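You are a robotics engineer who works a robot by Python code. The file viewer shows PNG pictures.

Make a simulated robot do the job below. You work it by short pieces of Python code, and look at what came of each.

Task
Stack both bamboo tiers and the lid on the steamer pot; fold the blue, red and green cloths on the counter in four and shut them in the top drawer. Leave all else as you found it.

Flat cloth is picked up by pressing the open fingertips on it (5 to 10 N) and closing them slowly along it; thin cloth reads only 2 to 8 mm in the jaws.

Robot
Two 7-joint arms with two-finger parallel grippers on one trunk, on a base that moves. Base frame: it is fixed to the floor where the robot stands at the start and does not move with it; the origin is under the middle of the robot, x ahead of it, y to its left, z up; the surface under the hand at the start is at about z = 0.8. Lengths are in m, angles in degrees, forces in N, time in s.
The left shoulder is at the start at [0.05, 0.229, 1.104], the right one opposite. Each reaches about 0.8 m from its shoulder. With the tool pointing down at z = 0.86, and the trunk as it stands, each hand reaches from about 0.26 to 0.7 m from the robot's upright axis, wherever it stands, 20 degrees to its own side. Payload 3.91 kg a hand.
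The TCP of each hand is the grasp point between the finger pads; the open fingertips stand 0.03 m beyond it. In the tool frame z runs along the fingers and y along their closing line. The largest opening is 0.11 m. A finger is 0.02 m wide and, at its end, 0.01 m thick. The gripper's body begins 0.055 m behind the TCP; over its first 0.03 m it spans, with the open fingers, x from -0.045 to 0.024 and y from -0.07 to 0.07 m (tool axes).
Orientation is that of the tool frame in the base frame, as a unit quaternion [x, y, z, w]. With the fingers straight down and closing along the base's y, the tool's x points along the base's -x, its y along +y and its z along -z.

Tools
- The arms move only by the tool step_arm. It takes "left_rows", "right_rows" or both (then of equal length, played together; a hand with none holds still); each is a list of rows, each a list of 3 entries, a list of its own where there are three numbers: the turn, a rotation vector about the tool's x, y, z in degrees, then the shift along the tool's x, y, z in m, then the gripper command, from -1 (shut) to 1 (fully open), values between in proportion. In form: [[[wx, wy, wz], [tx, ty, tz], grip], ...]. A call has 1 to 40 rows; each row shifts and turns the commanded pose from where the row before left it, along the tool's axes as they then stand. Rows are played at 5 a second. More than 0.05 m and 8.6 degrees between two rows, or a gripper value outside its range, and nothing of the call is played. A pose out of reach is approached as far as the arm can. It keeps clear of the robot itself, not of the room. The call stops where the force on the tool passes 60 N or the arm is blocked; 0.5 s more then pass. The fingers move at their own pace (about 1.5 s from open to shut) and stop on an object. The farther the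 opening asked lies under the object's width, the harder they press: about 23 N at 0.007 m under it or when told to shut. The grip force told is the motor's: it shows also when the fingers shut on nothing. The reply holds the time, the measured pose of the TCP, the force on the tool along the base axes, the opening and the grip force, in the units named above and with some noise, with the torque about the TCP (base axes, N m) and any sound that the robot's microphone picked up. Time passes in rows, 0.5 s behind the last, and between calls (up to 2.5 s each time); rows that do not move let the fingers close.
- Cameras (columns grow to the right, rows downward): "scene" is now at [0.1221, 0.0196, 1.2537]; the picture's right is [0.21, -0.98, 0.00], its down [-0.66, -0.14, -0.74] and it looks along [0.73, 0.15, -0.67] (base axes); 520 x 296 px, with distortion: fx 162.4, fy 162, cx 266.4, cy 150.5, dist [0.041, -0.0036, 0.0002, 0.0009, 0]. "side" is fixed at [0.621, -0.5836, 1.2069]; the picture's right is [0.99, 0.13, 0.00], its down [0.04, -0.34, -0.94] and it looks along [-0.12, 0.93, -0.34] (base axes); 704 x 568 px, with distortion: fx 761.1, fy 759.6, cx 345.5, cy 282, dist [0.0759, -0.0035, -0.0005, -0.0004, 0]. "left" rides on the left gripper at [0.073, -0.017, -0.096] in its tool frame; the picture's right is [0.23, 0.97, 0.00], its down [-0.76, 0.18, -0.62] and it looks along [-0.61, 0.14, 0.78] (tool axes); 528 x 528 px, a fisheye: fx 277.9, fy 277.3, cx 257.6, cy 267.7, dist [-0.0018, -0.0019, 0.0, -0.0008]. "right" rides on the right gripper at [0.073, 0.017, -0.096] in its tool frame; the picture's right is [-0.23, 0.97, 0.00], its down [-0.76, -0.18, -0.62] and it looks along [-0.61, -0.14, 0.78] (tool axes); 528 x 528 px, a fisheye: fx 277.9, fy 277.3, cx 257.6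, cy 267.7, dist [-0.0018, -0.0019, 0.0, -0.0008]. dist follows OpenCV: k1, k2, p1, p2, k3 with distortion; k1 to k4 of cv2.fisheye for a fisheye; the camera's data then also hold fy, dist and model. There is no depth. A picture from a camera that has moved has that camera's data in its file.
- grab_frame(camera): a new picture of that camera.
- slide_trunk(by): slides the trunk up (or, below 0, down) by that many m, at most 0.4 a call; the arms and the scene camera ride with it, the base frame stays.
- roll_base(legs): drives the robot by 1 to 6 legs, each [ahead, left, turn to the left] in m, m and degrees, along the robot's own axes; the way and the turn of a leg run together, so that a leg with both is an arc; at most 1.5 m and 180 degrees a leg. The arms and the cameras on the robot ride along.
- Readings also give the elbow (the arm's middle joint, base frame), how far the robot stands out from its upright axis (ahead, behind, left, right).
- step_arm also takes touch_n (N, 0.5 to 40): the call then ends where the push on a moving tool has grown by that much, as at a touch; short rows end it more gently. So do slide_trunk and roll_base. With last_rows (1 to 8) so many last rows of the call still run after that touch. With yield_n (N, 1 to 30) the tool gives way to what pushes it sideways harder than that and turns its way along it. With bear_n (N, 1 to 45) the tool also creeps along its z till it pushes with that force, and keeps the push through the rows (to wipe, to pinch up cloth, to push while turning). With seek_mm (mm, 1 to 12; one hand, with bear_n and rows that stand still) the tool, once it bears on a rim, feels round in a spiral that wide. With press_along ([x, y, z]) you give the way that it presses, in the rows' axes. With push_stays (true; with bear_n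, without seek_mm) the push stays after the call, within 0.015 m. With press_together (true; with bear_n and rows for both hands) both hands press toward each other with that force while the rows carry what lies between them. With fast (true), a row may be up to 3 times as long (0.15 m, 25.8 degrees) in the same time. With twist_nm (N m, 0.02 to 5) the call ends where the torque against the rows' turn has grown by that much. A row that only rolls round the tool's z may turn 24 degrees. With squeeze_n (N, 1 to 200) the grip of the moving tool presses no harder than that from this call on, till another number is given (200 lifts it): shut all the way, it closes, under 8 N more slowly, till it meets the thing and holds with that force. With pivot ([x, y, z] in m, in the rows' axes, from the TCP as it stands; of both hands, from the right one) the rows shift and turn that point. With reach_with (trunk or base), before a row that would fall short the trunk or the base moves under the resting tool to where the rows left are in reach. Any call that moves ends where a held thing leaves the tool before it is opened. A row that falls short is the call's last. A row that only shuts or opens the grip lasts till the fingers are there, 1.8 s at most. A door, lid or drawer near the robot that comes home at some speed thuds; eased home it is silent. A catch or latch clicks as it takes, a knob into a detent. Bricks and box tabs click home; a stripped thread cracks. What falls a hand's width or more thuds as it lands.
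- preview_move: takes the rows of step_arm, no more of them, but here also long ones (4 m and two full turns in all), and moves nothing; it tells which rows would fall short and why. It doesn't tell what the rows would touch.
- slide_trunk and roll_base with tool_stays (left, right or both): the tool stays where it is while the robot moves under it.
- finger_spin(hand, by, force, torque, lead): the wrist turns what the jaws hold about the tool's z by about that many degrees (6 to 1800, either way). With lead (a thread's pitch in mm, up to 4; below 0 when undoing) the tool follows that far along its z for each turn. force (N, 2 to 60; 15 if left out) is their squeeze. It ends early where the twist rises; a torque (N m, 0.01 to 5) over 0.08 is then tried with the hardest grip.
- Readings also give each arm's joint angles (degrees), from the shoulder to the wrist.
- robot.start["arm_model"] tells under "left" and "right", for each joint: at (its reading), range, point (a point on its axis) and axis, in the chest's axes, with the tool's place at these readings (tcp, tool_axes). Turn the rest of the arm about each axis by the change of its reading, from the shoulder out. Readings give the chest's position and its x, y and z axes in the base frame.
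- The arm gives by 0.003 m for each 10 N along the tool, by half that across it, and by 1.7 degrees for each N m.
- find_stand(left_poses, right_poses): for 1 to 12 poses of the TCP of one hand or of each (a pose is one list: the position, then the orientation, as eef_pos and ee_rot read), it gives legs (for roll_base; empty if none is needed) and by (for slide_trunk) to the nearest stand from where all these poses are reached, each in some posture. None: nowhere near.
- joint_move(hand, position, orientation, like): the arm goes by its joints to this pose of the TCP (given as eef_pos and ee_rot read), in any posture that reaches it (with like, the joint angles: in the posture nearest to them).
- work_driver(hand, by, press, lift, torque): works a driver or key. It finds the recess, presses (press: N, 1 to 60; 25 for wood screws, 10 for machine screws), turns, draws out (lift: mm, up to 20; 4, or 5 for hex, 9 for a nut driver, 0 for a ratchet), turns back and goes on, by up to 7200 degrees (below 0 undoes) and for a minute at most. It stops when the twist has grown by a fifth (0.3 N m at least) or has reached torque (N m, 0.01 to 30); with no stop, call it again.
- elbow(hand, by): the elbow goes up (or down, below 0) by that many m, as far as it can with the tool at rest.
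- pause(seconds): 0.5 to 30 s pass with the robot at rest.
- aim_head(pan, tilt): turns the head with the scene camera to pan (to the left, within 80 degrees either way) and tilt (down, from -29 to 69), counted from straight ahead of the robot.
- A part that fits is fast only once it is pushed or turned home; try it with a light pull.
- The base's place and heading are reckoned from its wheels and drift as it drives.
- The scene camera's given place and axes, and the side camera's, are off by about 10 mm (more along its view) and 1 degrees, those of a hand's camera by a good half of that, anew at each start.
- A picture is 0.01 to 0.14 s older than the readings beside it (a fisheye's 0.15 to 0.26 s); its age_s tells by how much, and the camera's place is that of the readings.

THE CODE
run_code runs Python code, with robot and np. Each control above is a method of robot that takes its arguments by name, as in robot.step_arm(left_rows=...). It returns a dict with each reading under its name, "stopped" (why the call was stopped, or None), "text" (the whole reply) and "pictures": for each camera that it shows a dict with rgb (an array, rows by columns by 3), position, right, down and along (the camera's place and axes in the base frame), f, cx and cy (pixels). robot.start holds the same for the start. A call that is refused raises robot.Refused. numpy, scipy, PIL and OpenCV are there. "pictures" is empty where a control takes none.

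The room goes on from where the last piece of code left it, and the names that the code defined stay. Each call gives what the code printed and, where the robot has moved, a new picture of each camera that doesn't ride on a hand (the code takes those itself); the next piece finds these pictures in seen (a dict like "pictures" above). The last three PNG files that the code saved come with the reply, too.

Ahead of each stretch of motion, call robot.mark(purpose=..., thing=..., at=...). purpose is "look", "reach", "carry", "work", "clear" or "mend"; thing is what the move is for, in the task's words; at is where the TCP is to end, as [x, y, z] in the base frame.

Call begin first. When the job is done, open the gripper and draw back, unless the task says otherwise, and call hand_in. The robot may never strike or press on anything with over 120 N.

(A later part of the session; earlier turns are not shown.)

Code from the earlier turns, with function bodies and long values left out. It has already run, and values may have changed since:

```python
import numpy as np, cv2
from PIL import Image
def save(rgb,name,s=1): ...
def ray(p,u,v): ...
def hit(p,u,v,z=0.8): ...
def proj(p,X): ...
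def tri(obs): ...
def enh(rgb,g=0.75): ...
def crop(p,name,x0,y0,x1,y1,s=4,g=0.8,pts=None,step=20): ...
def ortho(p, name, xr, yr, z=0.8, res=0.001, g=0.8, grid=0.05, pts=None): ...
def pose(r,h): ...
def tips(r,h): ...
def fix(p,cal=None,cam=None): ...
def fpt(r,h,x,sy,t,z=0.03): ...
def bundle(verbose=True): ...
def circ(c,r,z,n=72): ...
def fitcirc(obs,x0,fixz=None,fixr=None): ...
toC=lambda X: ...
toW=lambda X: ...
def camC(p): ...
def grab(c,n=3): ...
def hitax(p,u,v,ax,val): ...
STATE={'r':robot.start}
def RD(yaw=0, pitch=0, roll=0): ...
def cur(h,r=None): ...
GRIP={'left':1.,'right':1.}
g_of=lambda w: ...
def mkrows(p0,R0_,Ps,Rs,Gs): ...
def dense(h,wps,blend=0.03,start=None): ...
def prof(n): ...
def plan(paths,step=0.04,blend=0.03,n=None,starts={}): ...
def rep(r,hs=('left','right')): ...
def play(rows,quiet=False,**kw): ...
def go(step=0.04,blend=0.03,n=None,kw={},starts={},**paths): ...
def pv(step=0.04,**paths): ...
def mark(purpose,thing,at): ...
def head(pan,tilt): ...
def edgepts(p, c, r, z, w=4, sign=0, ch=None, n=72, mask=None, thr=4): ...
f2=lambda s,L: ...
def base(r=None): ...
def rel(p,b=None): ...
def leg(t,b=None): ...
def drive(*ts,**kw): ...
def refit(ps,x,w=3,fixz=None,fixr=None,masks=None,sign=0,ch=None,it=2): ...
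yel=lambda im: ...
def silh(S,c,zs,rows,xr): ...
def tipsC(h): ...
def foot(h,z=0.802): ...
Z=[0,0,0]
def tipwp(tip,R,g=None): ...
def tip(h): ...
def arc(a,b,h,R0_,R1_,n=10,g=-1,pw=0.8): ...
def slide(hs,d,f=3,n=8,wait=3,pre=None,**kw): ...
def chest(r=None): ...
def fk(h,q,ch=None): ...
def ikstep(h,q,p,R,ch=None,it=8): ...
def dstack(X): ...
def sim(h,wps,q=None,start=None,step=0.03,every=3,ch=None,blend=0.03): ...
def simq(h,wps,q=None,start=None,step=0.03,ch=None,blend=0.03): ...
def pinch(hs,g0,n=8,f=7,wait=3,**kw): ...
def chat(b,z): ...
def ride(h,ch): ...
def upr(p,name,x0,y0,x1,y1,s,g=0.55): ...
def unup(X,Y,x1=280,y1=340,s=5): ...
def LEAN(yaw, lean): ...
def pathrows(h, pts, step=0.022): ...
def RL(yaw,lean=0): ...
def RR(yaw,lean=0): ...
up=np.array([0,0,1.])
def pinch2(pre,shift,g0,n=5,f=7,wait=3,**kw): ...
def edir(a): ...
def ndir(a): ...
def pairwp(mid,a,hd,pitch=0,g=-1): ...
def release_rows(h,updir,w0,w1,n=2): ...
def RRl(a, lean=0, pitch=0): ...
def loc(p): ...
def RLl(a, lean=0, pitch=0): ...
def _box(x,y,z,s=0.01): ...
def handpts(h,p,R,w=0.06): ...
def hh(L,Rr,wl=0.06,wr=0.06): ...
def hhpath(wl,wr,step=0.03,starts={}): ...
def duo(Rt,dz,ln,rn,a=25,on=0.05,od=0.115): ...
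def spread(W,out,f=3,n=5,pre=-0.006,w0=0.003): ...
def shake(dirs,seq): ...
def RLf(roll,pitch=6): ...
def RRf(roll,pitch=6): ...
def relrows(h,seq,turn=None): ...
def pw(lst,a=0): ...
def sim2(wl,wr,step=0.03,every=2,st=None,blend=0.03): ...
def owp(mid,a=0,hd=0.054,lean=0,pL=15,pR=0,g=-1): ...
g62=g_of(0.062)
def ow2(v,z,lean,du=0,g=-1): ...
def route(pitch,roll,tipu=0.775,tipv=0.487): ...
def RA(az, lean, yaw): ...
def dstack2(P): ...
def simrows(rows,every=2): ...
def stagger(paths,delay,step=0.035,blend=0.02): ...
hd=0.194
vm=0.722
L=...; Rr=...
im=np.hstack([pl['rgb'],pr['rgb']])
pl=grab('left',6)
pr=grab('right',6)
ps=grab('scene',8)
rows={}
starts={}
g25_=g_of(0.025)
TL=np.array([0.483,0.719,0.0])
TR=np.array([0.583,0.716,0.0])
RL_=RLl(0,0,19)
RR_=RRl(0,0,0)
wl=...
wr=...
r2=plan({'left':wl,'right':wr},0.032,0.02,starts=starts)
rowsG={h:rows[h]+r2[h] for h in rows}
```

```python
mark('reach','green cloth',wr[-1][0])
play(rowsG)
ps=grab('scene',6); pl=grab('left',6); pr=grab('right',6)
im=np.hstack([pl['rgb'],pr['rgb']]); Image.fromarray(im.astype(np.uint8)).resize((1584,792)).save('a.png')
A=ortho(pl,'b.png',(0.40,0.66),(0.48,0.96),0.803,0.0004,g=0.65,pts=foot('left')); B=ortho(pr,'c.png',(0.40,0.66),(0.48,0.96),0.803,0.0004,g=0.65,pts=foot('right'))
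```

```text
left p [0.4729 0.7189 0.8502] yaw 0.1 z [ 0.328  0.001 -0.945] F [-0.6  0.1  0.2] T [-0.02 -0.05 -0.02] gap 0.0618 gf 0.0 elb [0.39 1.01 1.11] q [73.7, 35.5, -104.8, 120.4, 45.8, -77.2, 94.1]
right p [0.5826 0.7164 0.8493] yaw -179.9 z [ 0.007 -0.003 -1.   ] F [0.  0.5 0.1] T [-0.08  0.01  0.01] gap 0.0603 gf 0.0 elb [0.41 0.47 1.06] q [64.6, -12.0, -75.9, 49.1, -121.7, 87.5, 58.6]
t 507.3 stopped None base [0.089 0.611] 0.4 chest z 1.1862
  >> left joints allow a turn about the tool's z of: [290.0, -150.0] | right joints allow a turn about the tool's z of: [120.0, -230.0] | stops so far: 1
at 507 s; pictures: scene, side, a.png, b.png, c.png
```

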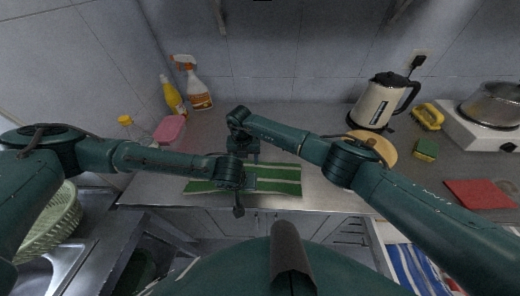

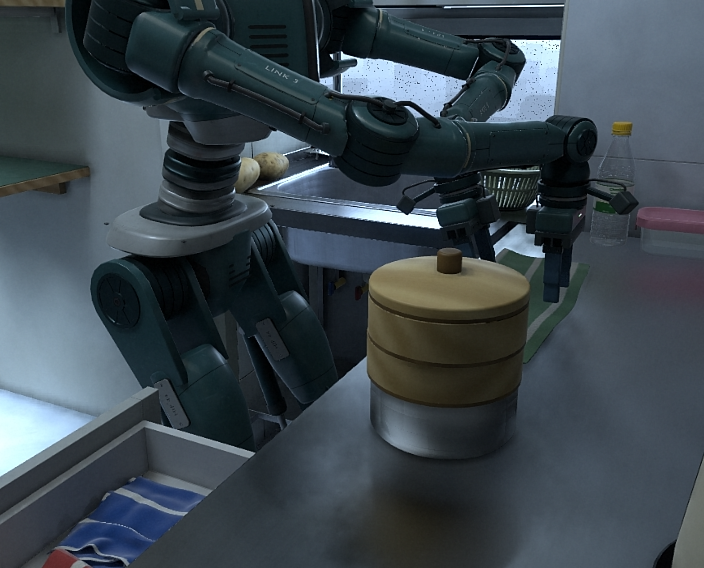

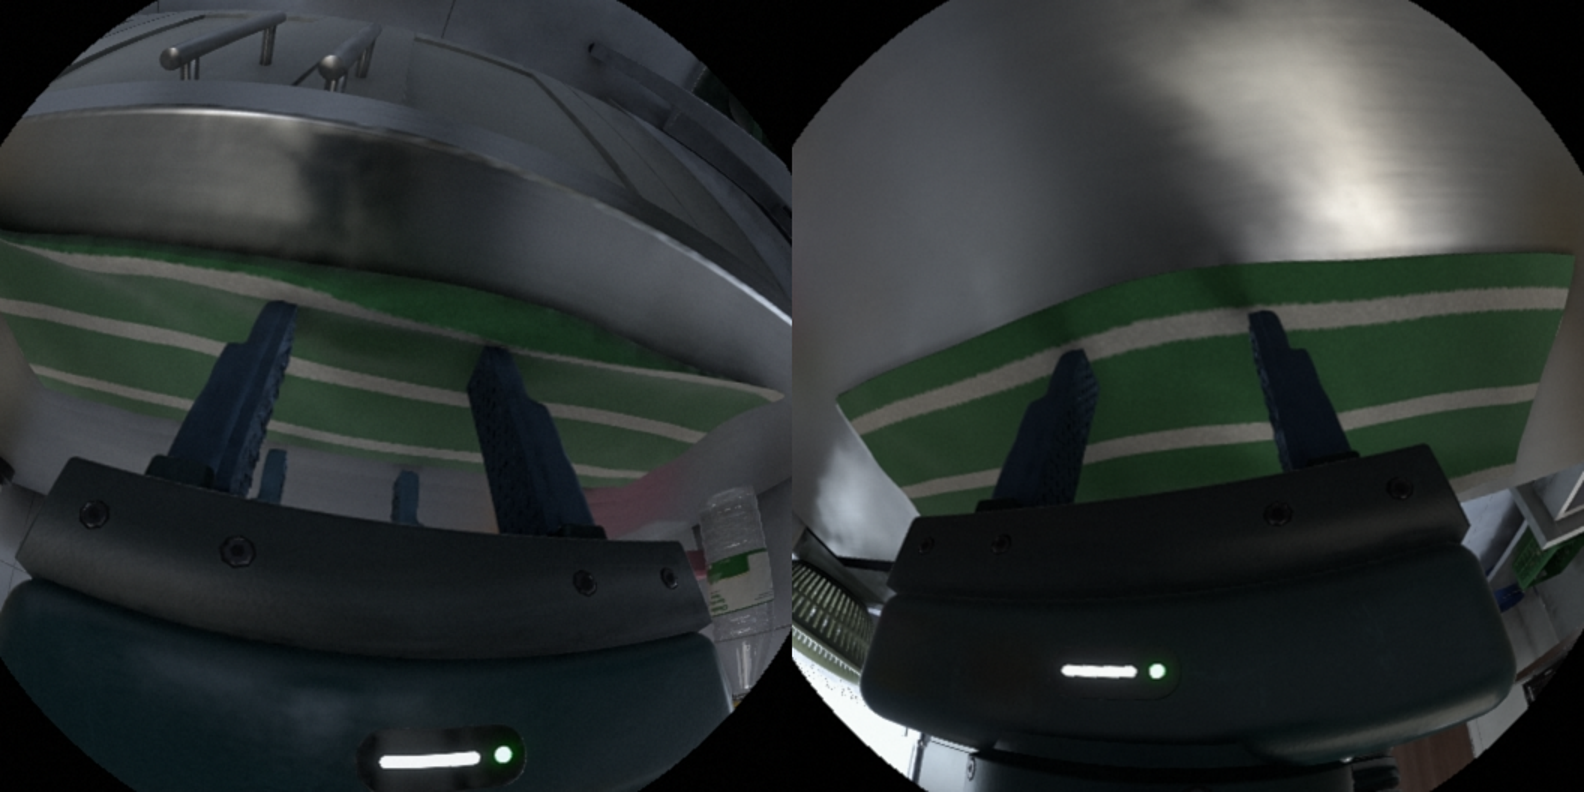

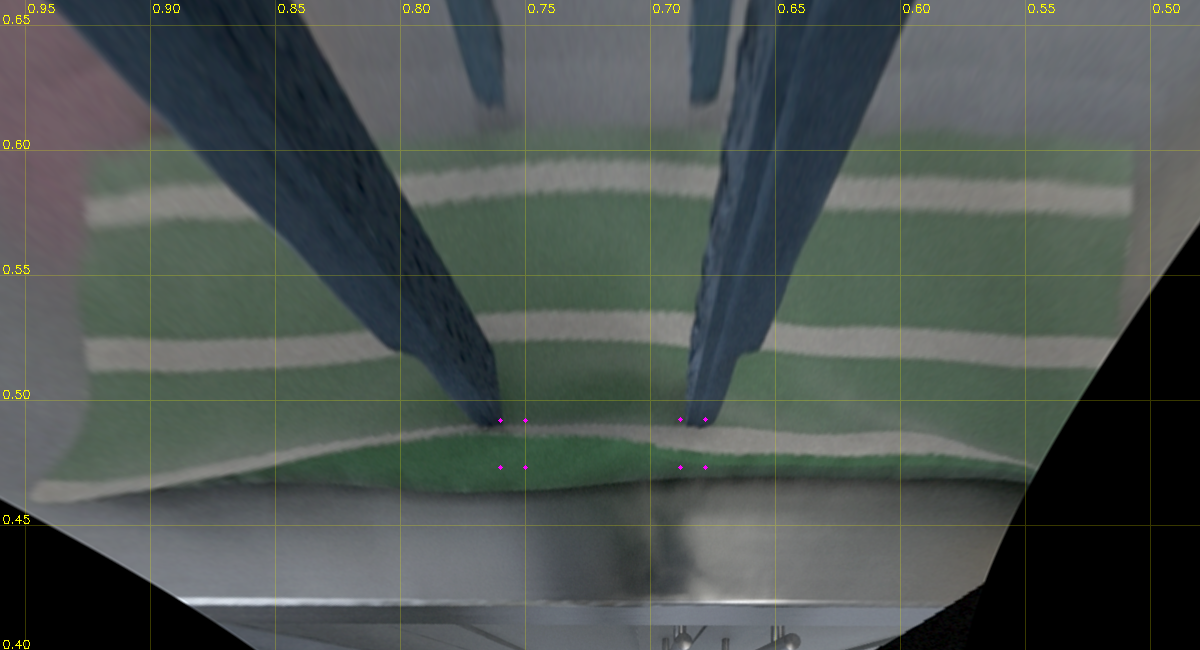

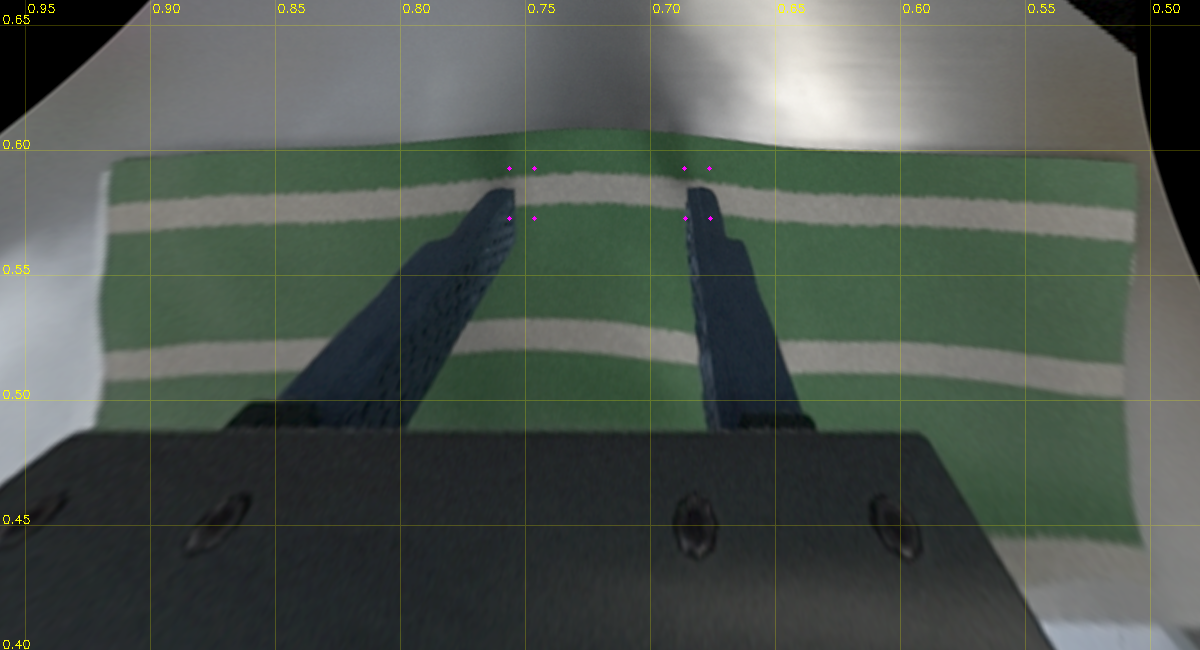

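```python
mark('work','green cloth',(0.583,0.714,0.833))
r=pinch2({'left':[-0.002,-0.001,-0.0125],'right':[0,-0.002,-0.0135]},{},0.061,n=5)
pl=grab('left',4); pr=grab('right',4)
im=np.hstack([pl['rgb'],pr['rgb']]); Image.fromarray(im.astype(np.uint8)).resize((1584,792)).save('a.png')
print(tip('left'),tip('right'))
```

```text
left p [0.4731 0.7168 0.8365] yaw -0.1 z [ 0.341 -0.003 -0.94 ] F [ 1.7 -0.6  6.1] T [-0.01 -0.09 -0.02] gap 0.0059 gf 7.6 elb [0.39 1.01 1.1 ] q [71.5, 34.8, -105.2, 118.8, 43.1, -76.4, 94.3]
right p [0.5835 0.7144 0.8329] yaw -179.6 z [ 0.002  0.    -1.   ] F [-0.6 -0.5  7.2] T [-0.14  0.08  0.03] gap 0.0048 gf 6.2 elb [0.41 0.47 1.06] q [63.6, -12.6, -76.6, 46.3, -121.7, 85.2, 56.9]
t 515.5 stopped None base [0.089 0.611] 0.4 chest z 1.1863
  >> left joints allow a turn about the tool's z of: [300.0, -140.0] | right joints allow a turn about the tool's z of: [120.0, -230.0] | stops so far: 1
[0.48335114 0.71668445 0.80829632] [0.58353745 0.71440017 0.80290006]
at 516 s; pictures: scene, side, a.png
```

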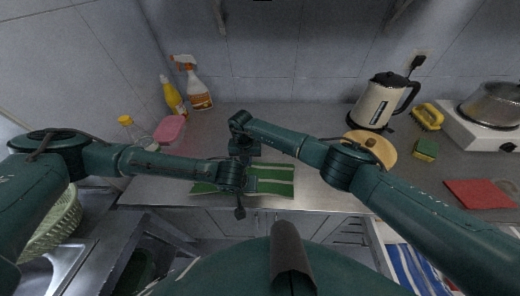

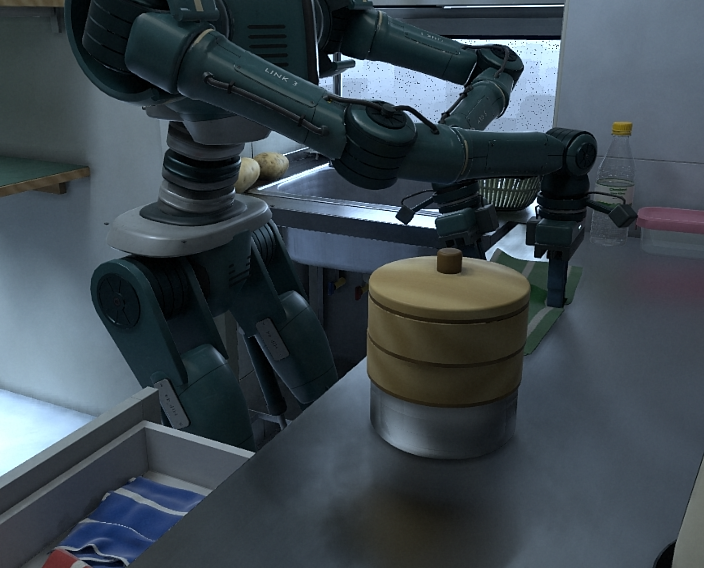

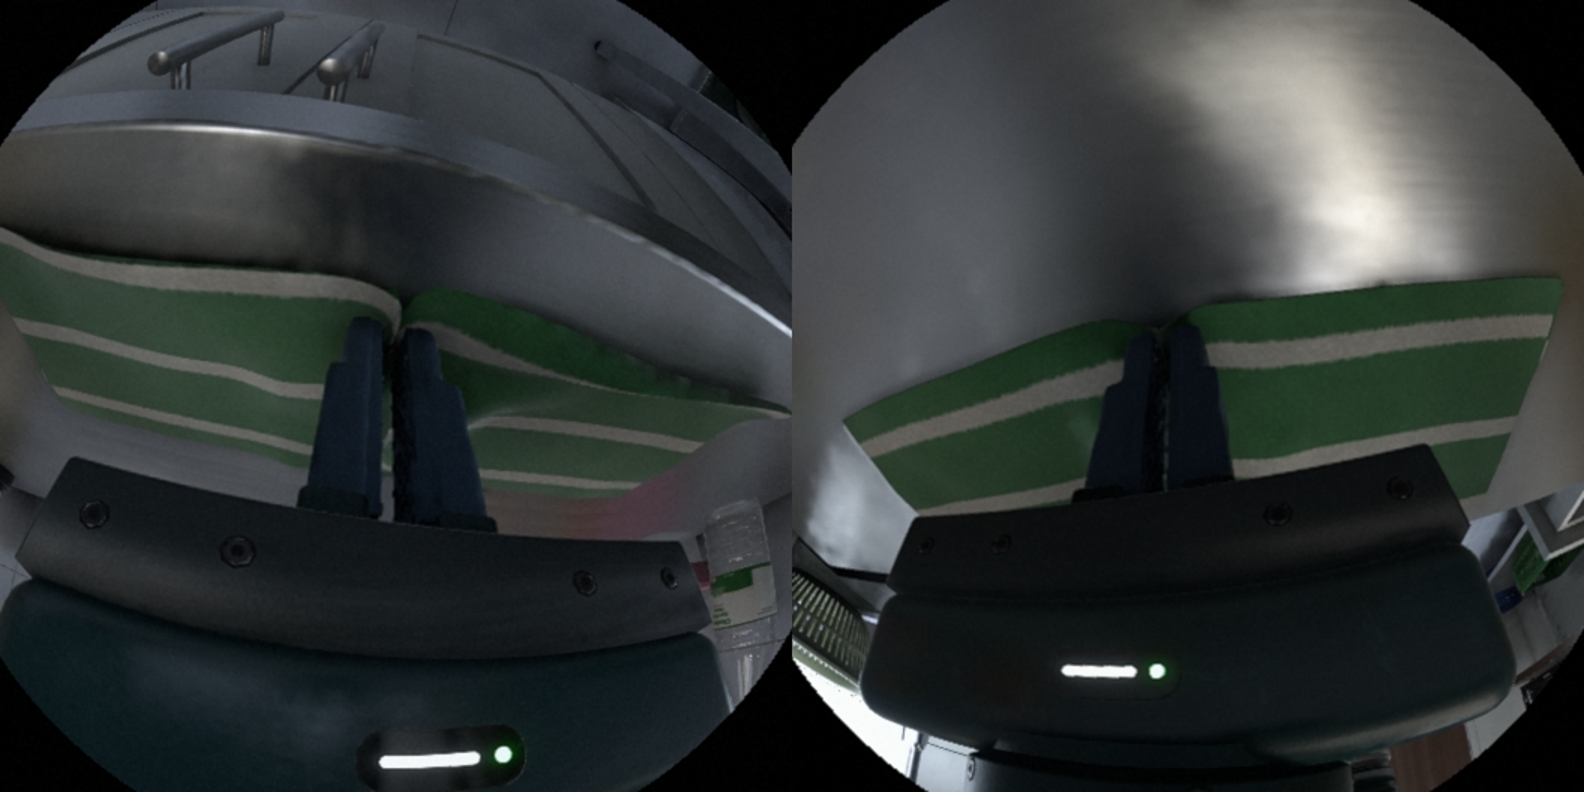

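```python
def ow3(v,z,lean,du=0,g=-1):
    return tipwp((0.483+du,v+0.001,z+0.005),RLl(0,lean,19),g), tipwp((0.5835+du,v-0.001,z),RRl(0,lean,0),g)
seq=[ow3(0.7155,0.90,0),ow3(0.7155,1.012,0),ow3(0.68,1.024,0,-0.003),ow3(0.49,1.022,0,-0.010)]
wl=[s[0] for s in seq]; wr=[s[1] for s in seq]
rows=plan({'left':wl,'right':wr},0.025,0.012); simrows(rows,5)
print(robot.preview_move(left_rows=rows['left'],right_rows=rows['right'])['text'])
mark('work','green cloth',wr[-1][0])
play(rows)
ps=grab('scene',6); pd=grab('side',4); pl=grab('left',6); pr=grab('right',6)
im=np.hstack([pl['rgb'],pr['rgb']]); Image.fromarray(im.astype(np.uint8)).resize((1584,792)).save('a.png')
crop(pd,'b.png',400,120,620,380,4,g=0.6)
```

```text
1 L [0.473 0.717 0.845] [  72   35 -105  120   44  -77   94] R [0.583 0.714 0.841] [  64  -12  -76   48 -121   86   57] aa 0.033 ah 0.033 hh 0.041 stack 0.087 err 0.000
6 L [0.473 0.716 0.958] [ 84  37 -95 127  63 -87  92] R [0.584 0.715 0.954] [  73  -10  -70   57 -116   99   62] aa 0.034 ah 0.018 hh 0.041 stack 0.105 err 0.000
11 L [0.471 0.685 1.056] [ 95  30 -85 125  79 -95  93] R [0.581 0.683 1.052] [  81   -5  -64   65 -111  110   65] aa 0.036 ah 0.010 hh 0.041 stack 0.128 err 0.000
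16 L [0.466 0.564 1.056] [ 96   7 -86 108  78 -96 100] R [0.576 0.562 1.053] [  76   15  -60   85 -107  115   63] aa 0.034 ah 0.004 hh 0.041 stack 0.096 err 0.000
20 L [0.463 0.491 1.055] [ 96  -7 -87  95  78 -96 100] R [0.574 0.489 1.052] [  74   26  -58   93 -104  115   59] aa 0.028 ah -0.006 hh 0.041 stack 0.100 err 0.000
min arm-arm 0.028 arm-hand -0.006 hand-hand 0.041 stack 0.086 err 0.000
every row is in reach
left p [0.4655 0.4914 1.0505] yaw -0.3 z [ 0.314  0.005 -0.949] F [-0.3 -0.1  0. ] T [ 0.01 -0.01 -0.03] gap 0.0022 gf 22.9 elb [0.44 0.79 1.22] q [95.7, -6.7, -87.1, 93.9, 77.8, -95.4, 99.3]
right p [0.5715 0.4882 1.0475] yaw 179.7 z [ 0.004  0.001 -1.   ] F [ 0.1  0.4 -0.1] T [-0.06  0.02  0.02] gap 0.0026 gf 23.1 elb [0.41 0.24 1.18] q [87.9, 32.2, -78.2, 93.9, -91.4, 100.5, 61.8]
t 520.0 stopped None base [0.089 0.611] 0.4 chest z 1.1881
  >> left joints allow a turn about the tool's z of: [270.0, -80.0] | right joints allow a turn about the tool's z of: [110.0, -230.0] | stops so far: 1
at 521 s; pictures: scene, side, a.png, b.png
```

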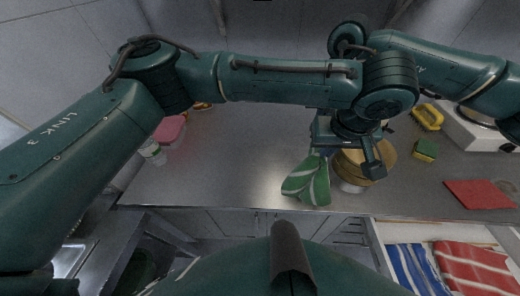

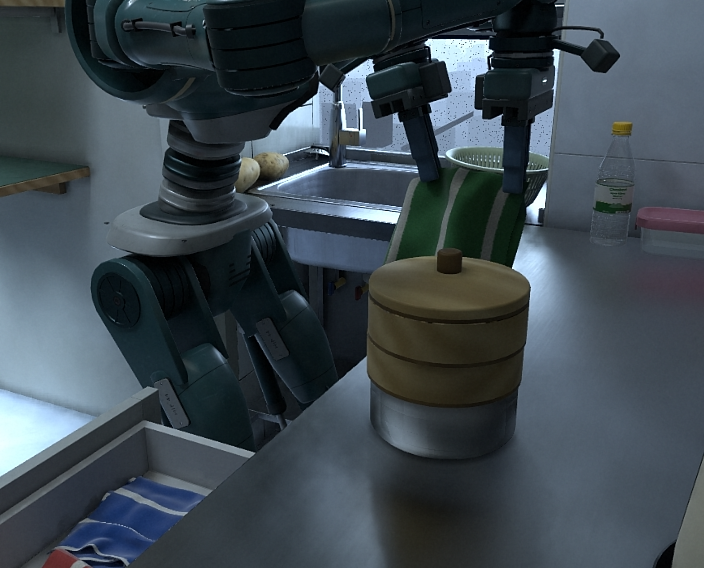

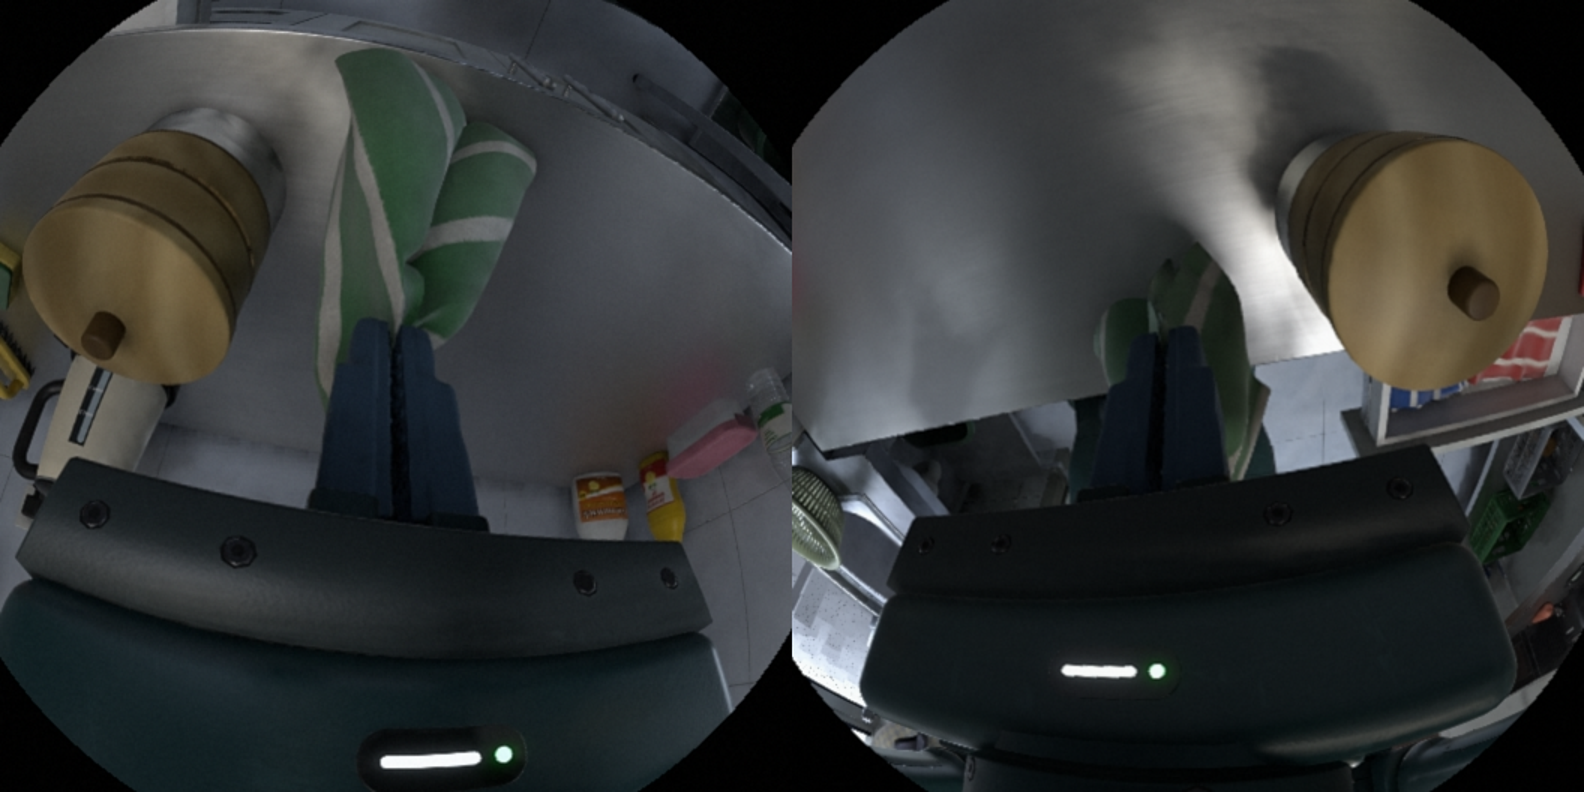

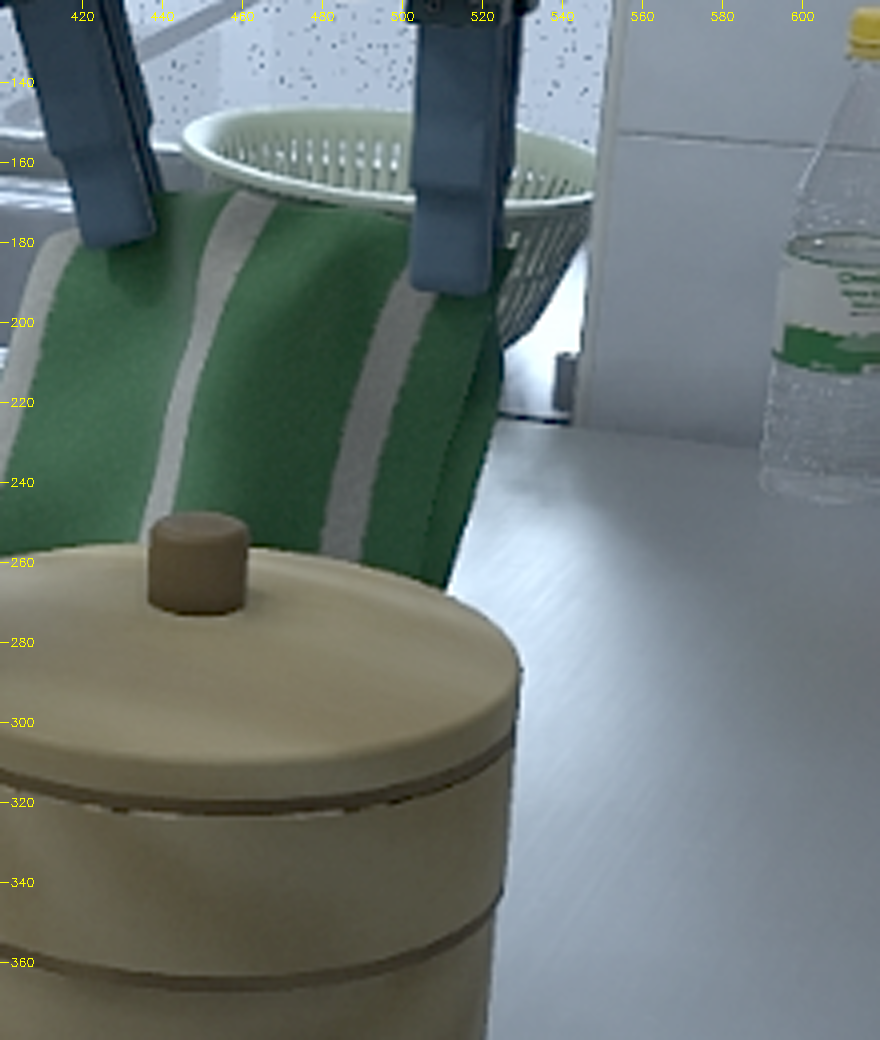

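```python
ps=grab('scene',12); pl=grab('left',10); pr=grab('right',10)
crop(ps,'a.png',260,130,360,220,10,g=0.7,step=10)
crop(pl,'b.png',190,10,380,280,4,g=0.65,step=20)
crop(pr,'c.png',170,130,350,340,5,g=0.5,step=20)
psG=ps; plG=pl; prG=pr
print(tip('left'),tip('right'))
```

```text
[0.47493045 0.49154213 1.02201674] [0.57158074 0.48823672 1.01750024]
at 521 s; pictures: a.png, b.png, c.png
```

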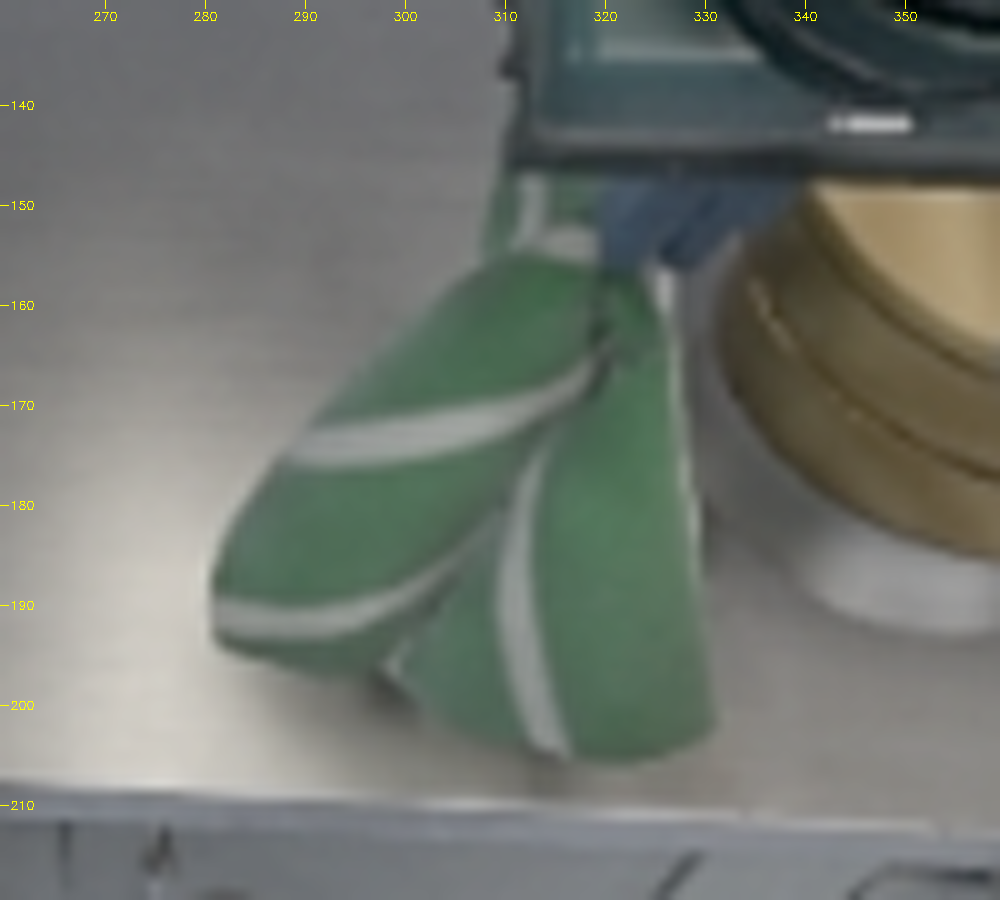

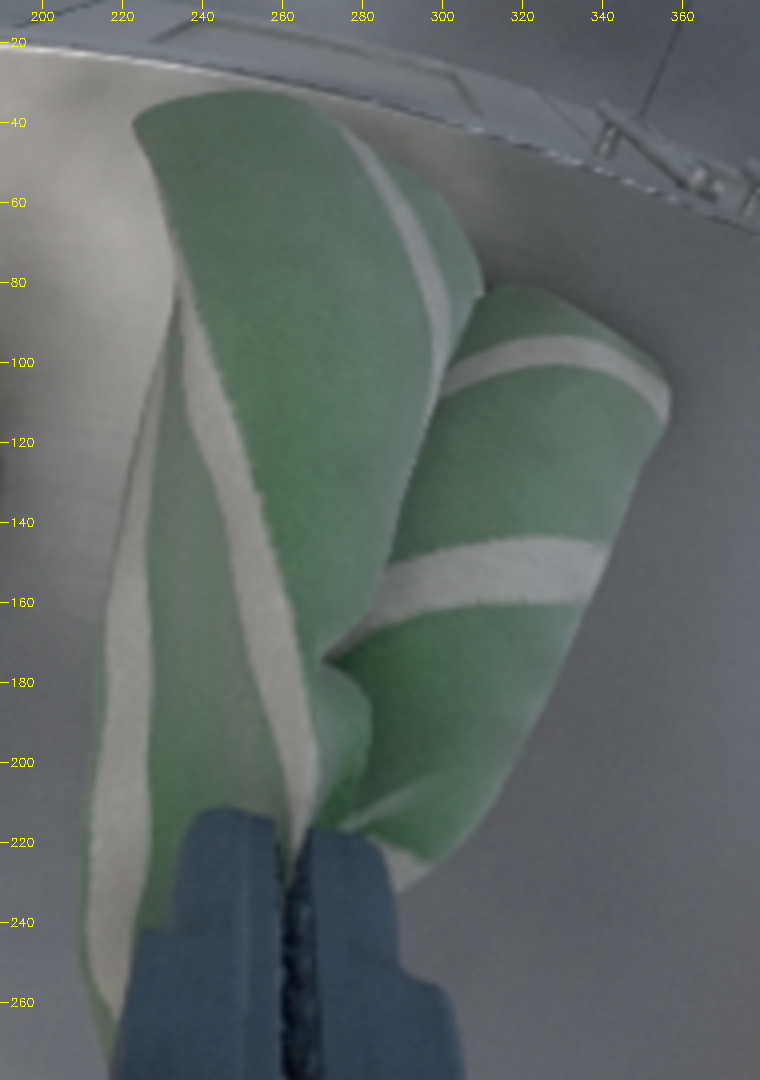

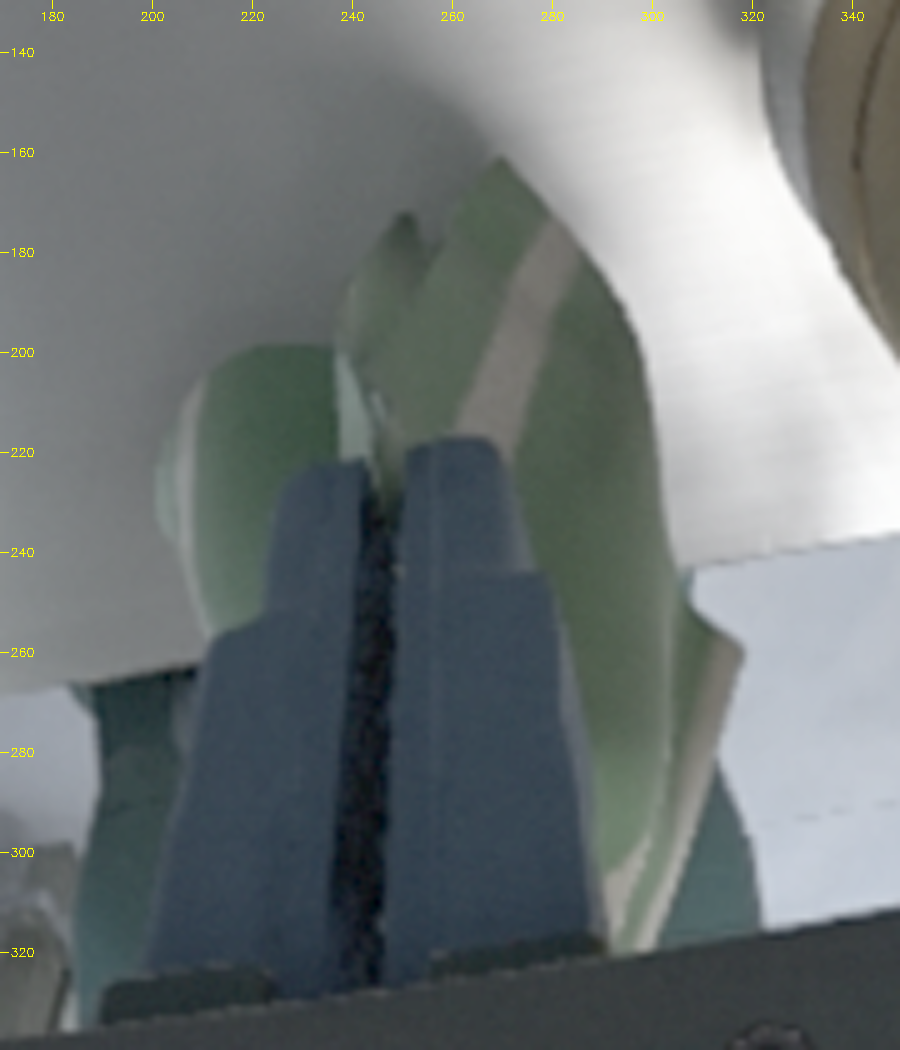

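```python
tL,tR=tip('left'),tip('right')
g30=g_of(0.03)
wl=[tipwp((0.455,0.53,1.035),RLl(0,0,19),g30),tipwp((0.44,0.68,1.035),RLl(-10,0,19),g30),tipwp((0.45,0.88,0.98),RLl(-35,0,22),g_of(0.02))]
wr=[tipwp((0.575,0.52,1.06),RRl(-5,0,8),-1),tipwp((0.53,0.62,1.165),RRl(-25,0,30),-1)]
rows=stagger({'left':wl,'right':wr},{'right':7},step=0.032)
rows={'left':[[Z,Z,g_of(0.02)]]+rows['left'],'right':[[Z,Z,-1]]+rows['right']}
simrows(rows,1)
print(robot.preview_move(left_rows=rows['left'],right_rows=rows['right'])['text'])
```

```text
1 L [0.466 0.491 1.05 ] [ 96  -7 -87  94  78 -95  99] R [0.571 0.488 1.047] [ 88  32 -78  94 -91 101  62] aa 0.026 ah 0.009 hh 0.036 stack 0.097 err 0.000
2 L [0.461 0.5   1.053] [ 96  -5 -87  97  78 -96 100] R [0.571 0.488 1.047] [ 88  32 -78  94 -91 101  62] aa 0.035 ah 0.015 hh 0.040 stack 0.097 err 0.000
3 L [0.452 0.518 1.059] [ 96  -2 -86 102  79 -97 103] R [0.571 0.488 1.047] [ 88  32 -78  94 -91 101  62] aa 0.053 ah 0.029 hh 0.050 stack 0.097 err 0.000
4 L [0.444 0.548 1.063] [ 97   3 -85 109  79 -98 103] R [0.571 0.488 1.047] [ 88  32 -78  94 -91 101  62] aa 0.077 ah 0.050 hh 0.058 stack 0.097 err 0.000
5 L [0.44  0.579 1.063] [ 96   9 -85 115  80 -97 102] R [0.571 0.488 1.047] [ 88  32 -78  94 -91 101  62] aa 0.097 ah 0.072 hh 0.063 stack 0.097 err 0.000
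6 L [0.437 0.61  1.063] [ 96  16 -84 121  80 -97  99] R [0.571 0.488 1.047] [ 88  32 -78  94 -91 101  62] aa 0.118 ah 0.092 hh 0.069 stack 0.097 err 0.000
7 L [0.434 0.642 1.063] [ 96  22 -83 127  81 -96  96] R [0.571 0.488 1.047] [ 88  32 -78  94 -91 101  62] aa 0.140 ah 0.110 hh 0.078 stack 0.097 err 0.000
8 L [0.431 0.673 1.063] [ 95  29 -83 131  81 -95  92] R [0.571 0.488 1.047] [ 88  32 -78  94 -91 101  62] aa 0.164 ah 0.132 hh 0.092 stack 0.097 err 0.000
9 L [0.432 0.704 1.057] [ 94  37 -82 135  80 -93  85] R [0.571 0.495 1.056] [ 89  31 -78  94 -92 101  64] aa 0.182 ah 0.152 hh 0.108 stack 0.107 err 0.000
10 L [0.433 0.734 1.049] [ 92  46 -82 138  79 -90  76] R [0.571 0.507 1.072] [ 91  30 -78  95 -93 101  68] aa 0.193 ah 0.168 hh 0.121 stack 0.127 err 0.000
11 L [0.435 0.765 1.041] [ 90  54 -82 141  78 -86  66] R [0.567 0.526 1.095] [ 93  27 -77  97 -94 102  75] aa 0.198 ah 0.170 hh 0.131 stack 0.156 err 0.000
12 L [0.436 0.795 1.033] [ 88  63 -83 142  78 -82  55] R [0.557 0.546 1.115] [ 96  24 -77  99 -96 104  83] aa 0.201 ah 0.171 hh 0.140 stack 0.183 err 0.000
13 L [0.438 0.826 1.024] [ 87  71 -83 141  78 -78  43] R [0.547 0.566 1.134] [ 99  20 -77 100 -97 106  91] aa 0.206 ah 0.176 hh 0.151 stack 0.204 err 0.000
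14 L [0.439 0.856 1.016] [ 85  79 -84 140  80 -73  31] R [0.537 0.586 1.153] [102  16 -78 100 -98 108  98] aa 0.214 ah 0.183 hh 0.163 stack 0.216 err 0.000
15 L [0.44  0.876 1.011] [ 84  83 -84 139  81 -70  23] R [0.527 0.606 1.172] [105  11 -78  98 -98 111 104] aa 0.212 ah 0.182 hh 0.168 stack 0.232 err 0.000
16 L [0.441 0.886 1.008] [ 84  85 -84 138  82 -69  18] R [0.52  0.62  1.185] [107   8 -78  97 -98 113 108] aa 0.209 ah 0.179 hh 0.169 stack 0.245 err 0.000
17 L [0.441 0.886 1.008] [ 84  85 -84 138  82 -69  18] R [0.516 0.626 1.191] [108   6 -78  96 -99 114 110] aa 0.202 ah 0.172 hh 0.165 stack 0.252 err 0.000
min arm-arm 0.026 arm-hand 0.009 hand-hand 0.036 stack 0.097 err 0.000
every row is in reach
at 521 s; pictures: scene, side
```

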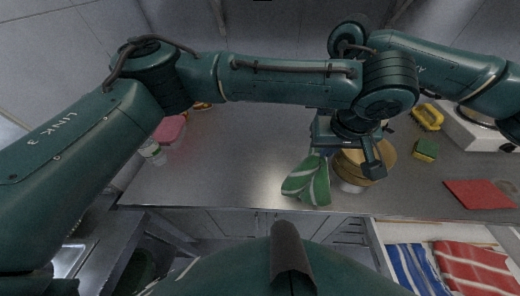

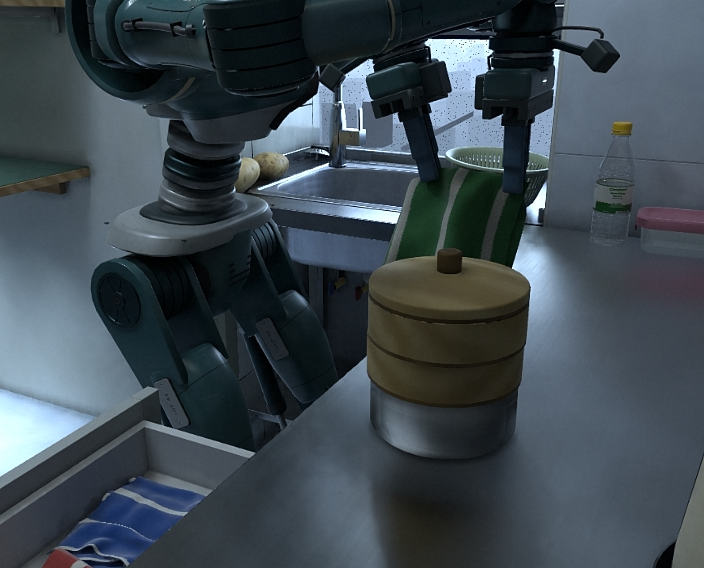

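```python
wl=[tipwp((0.458,0.53,1.035),RLl(0,0,19),g30),tipwp((0.455,0.68,1.03),RLl(-12,0,17),g30),tipwp((0.485,0.89,0.97),RLl(-40,0,12),g_of(0.02))]
wr=[tipwp((0.575,0.52,1.06),RRl(-5,0,8),-1),tipwp((0.55,0.61,1.165),RRl(-25,0,30),-1)]
rows=stagger({'left':wl,'right':wr},{'right':7},step=0.03)
rows={'left':[[Z,Z,g_of(0.02)]]+rows['left'],'right':[[Z,Z,-1]]+rows['right']}
simrows(rows,0)
mark('mend','green cloth',wr[-1][0])
play(rows)
ps=grab('scene',8); pd=grab('side',4); pl=grab('left',6); pr=grab('right',6)
im=np.hstack([pl['rgb'],pr['rgb']]); Image.fromarray(im.astype(np.uint8)).resize((1584,792)).save('a.png')
crop(pd,'b.png',420,20,640,360,3,g=0.6)
crop(ps,'c.png',220,70,340,210,7,g=0.7)
```

```text
min arm-arm 0.026 arm-hand 0.009 hand-hand 0.036 stack 0.097 err 0.000
left p [0.4774 0.8942 0.9988] yaw -39.6 z [ 0.16  -0.138 -0.977] F [-0.2  0.   0.1] T [-0.01 -0.04 -0.02] gap 0.0196 gf 0.1 elb [0.24 1.14 1.18] q [84.6, 74.5, -84.6, 124.8, 86.9, -79.0, 10.8]
right p [0.5365 0.6163 1.1916] yaw 154.8 z [ 0.455 -0.212 -0.865] F [ 0.2  1.2 -0.1] T [-0.11  0.   -0.03] gap 0.0026 gf 23.4 elb [0.41 0.36 1.34] q [120.5, 8.7, -92.3, 94.0, -88.4, 100.2, 107.3]
t 525.0 stopped None base [0.089 0.611] 0.4 chest z 1.1876
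  >> left joints allow a turn about the tool's z of: [180.0, -160.0] | right joints allow a turn about the tool's z of: [60.0, -270.0] | stops so far: 1
at 526 s; pictures: scene, side, a.png, b.png, c.png
```

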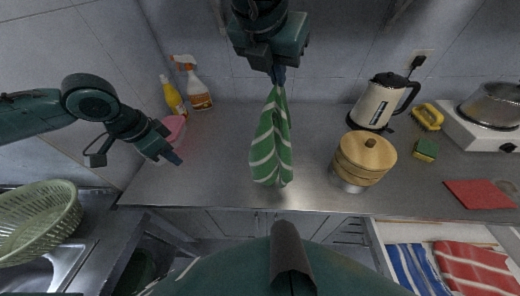

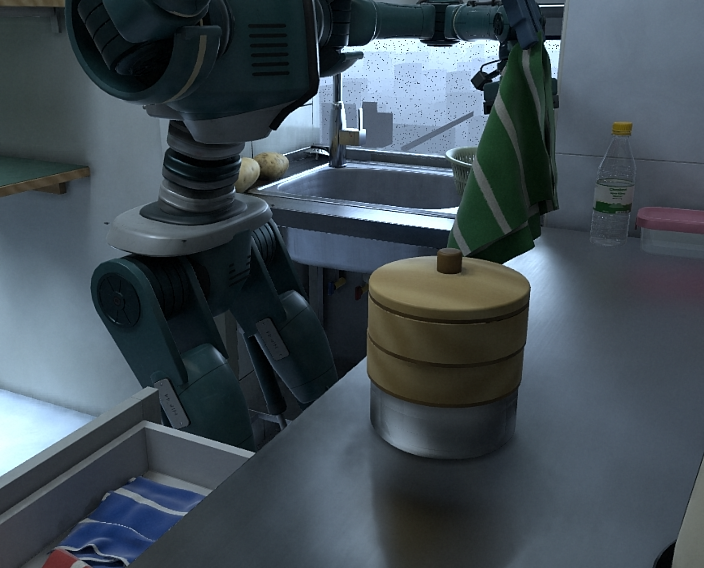

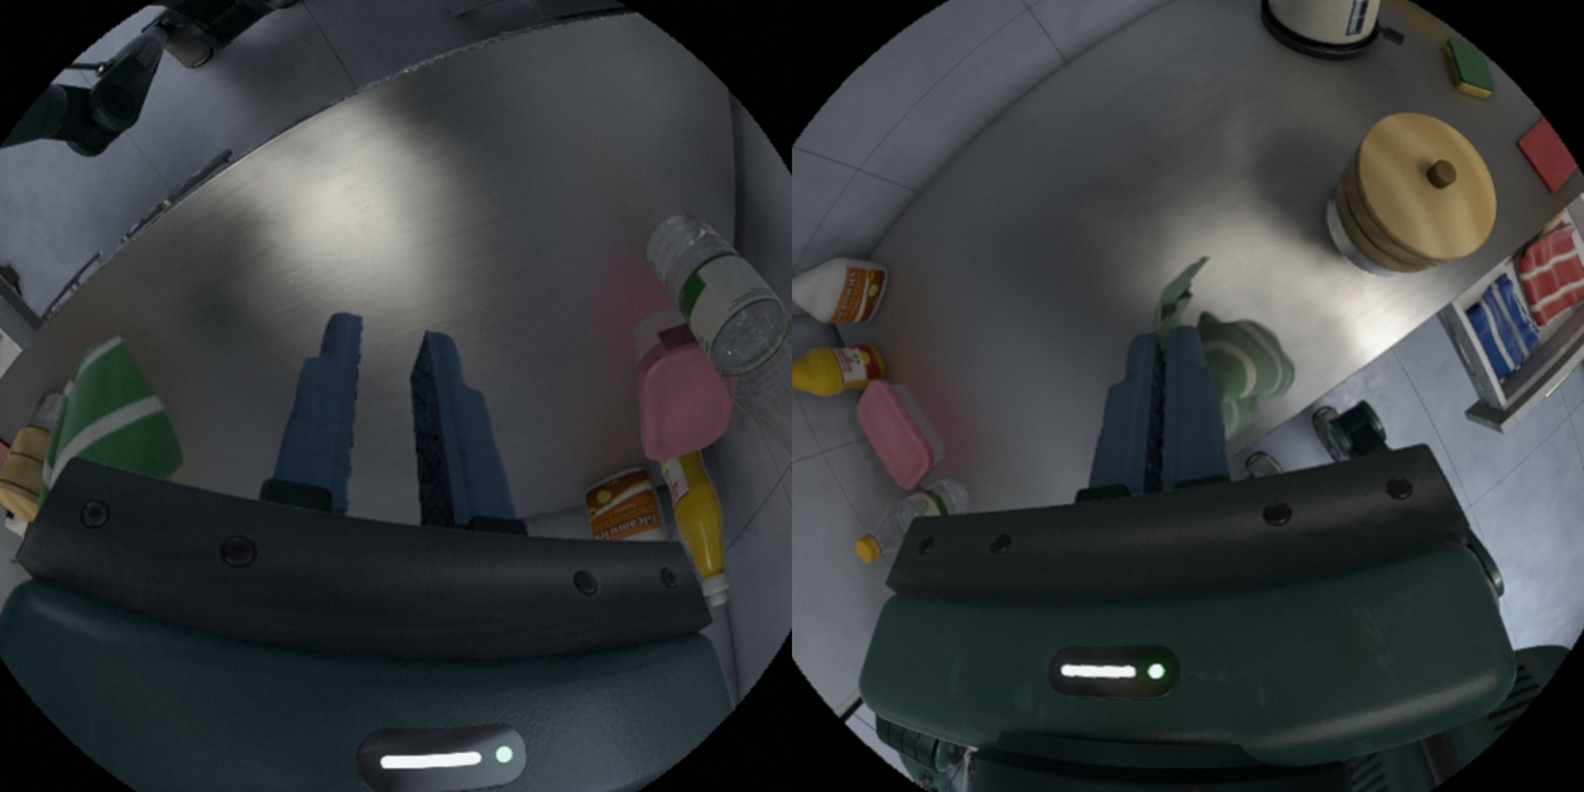

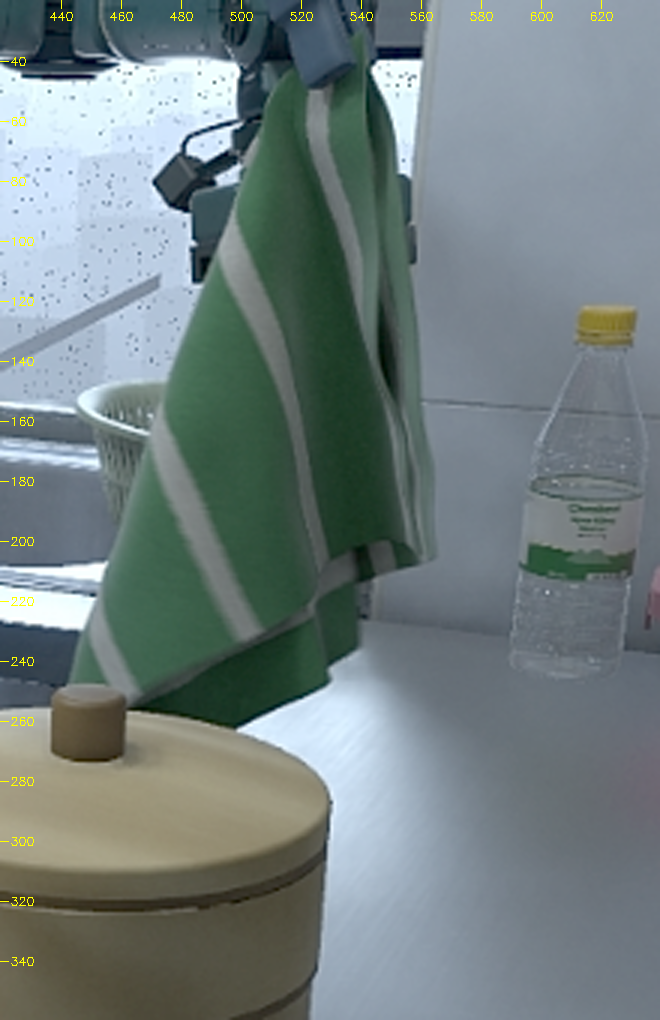

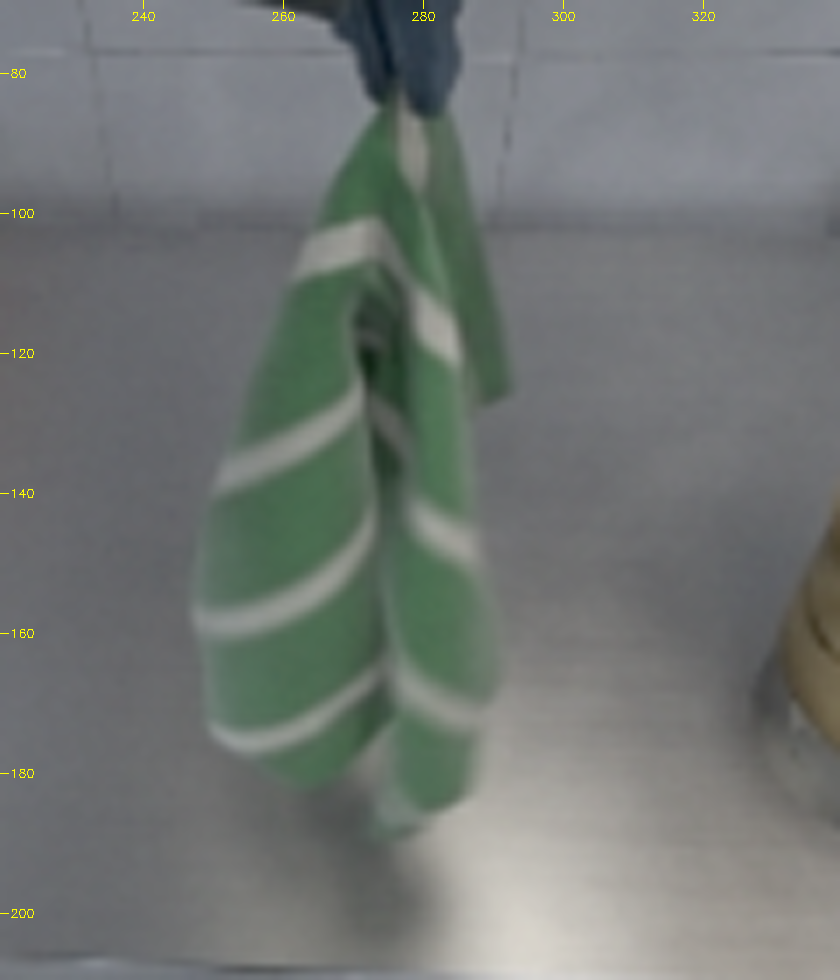

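```python
ps=grab('scene',16); pl=grab('left',10); pr=grab('right',10); pd=grab('side',4)
crop(ps,'a.png',240,140,305,200,15,g=0.7,step=10)
crop(pl,'b.png',0,200,140,360,7,g=0.65,step=20)
crop(pr,'c.png',230,160,350,320,7,g=0.6,step=20)
psH,plH,prH,pdH=ps,pl,pr,pd
print(ps['position'],pl['position'],pr['position'],pd['position'])
```

```text
[0.21130298 0.62405656 1.33384102] [0.40142212 0.93714084 1.07002721] [0.5447564  0.59114909 1.31799275] [ 0.78505054 -0.33228336  1.20833333]
at 528 s; pictures: a.png, b.png, c.png
```

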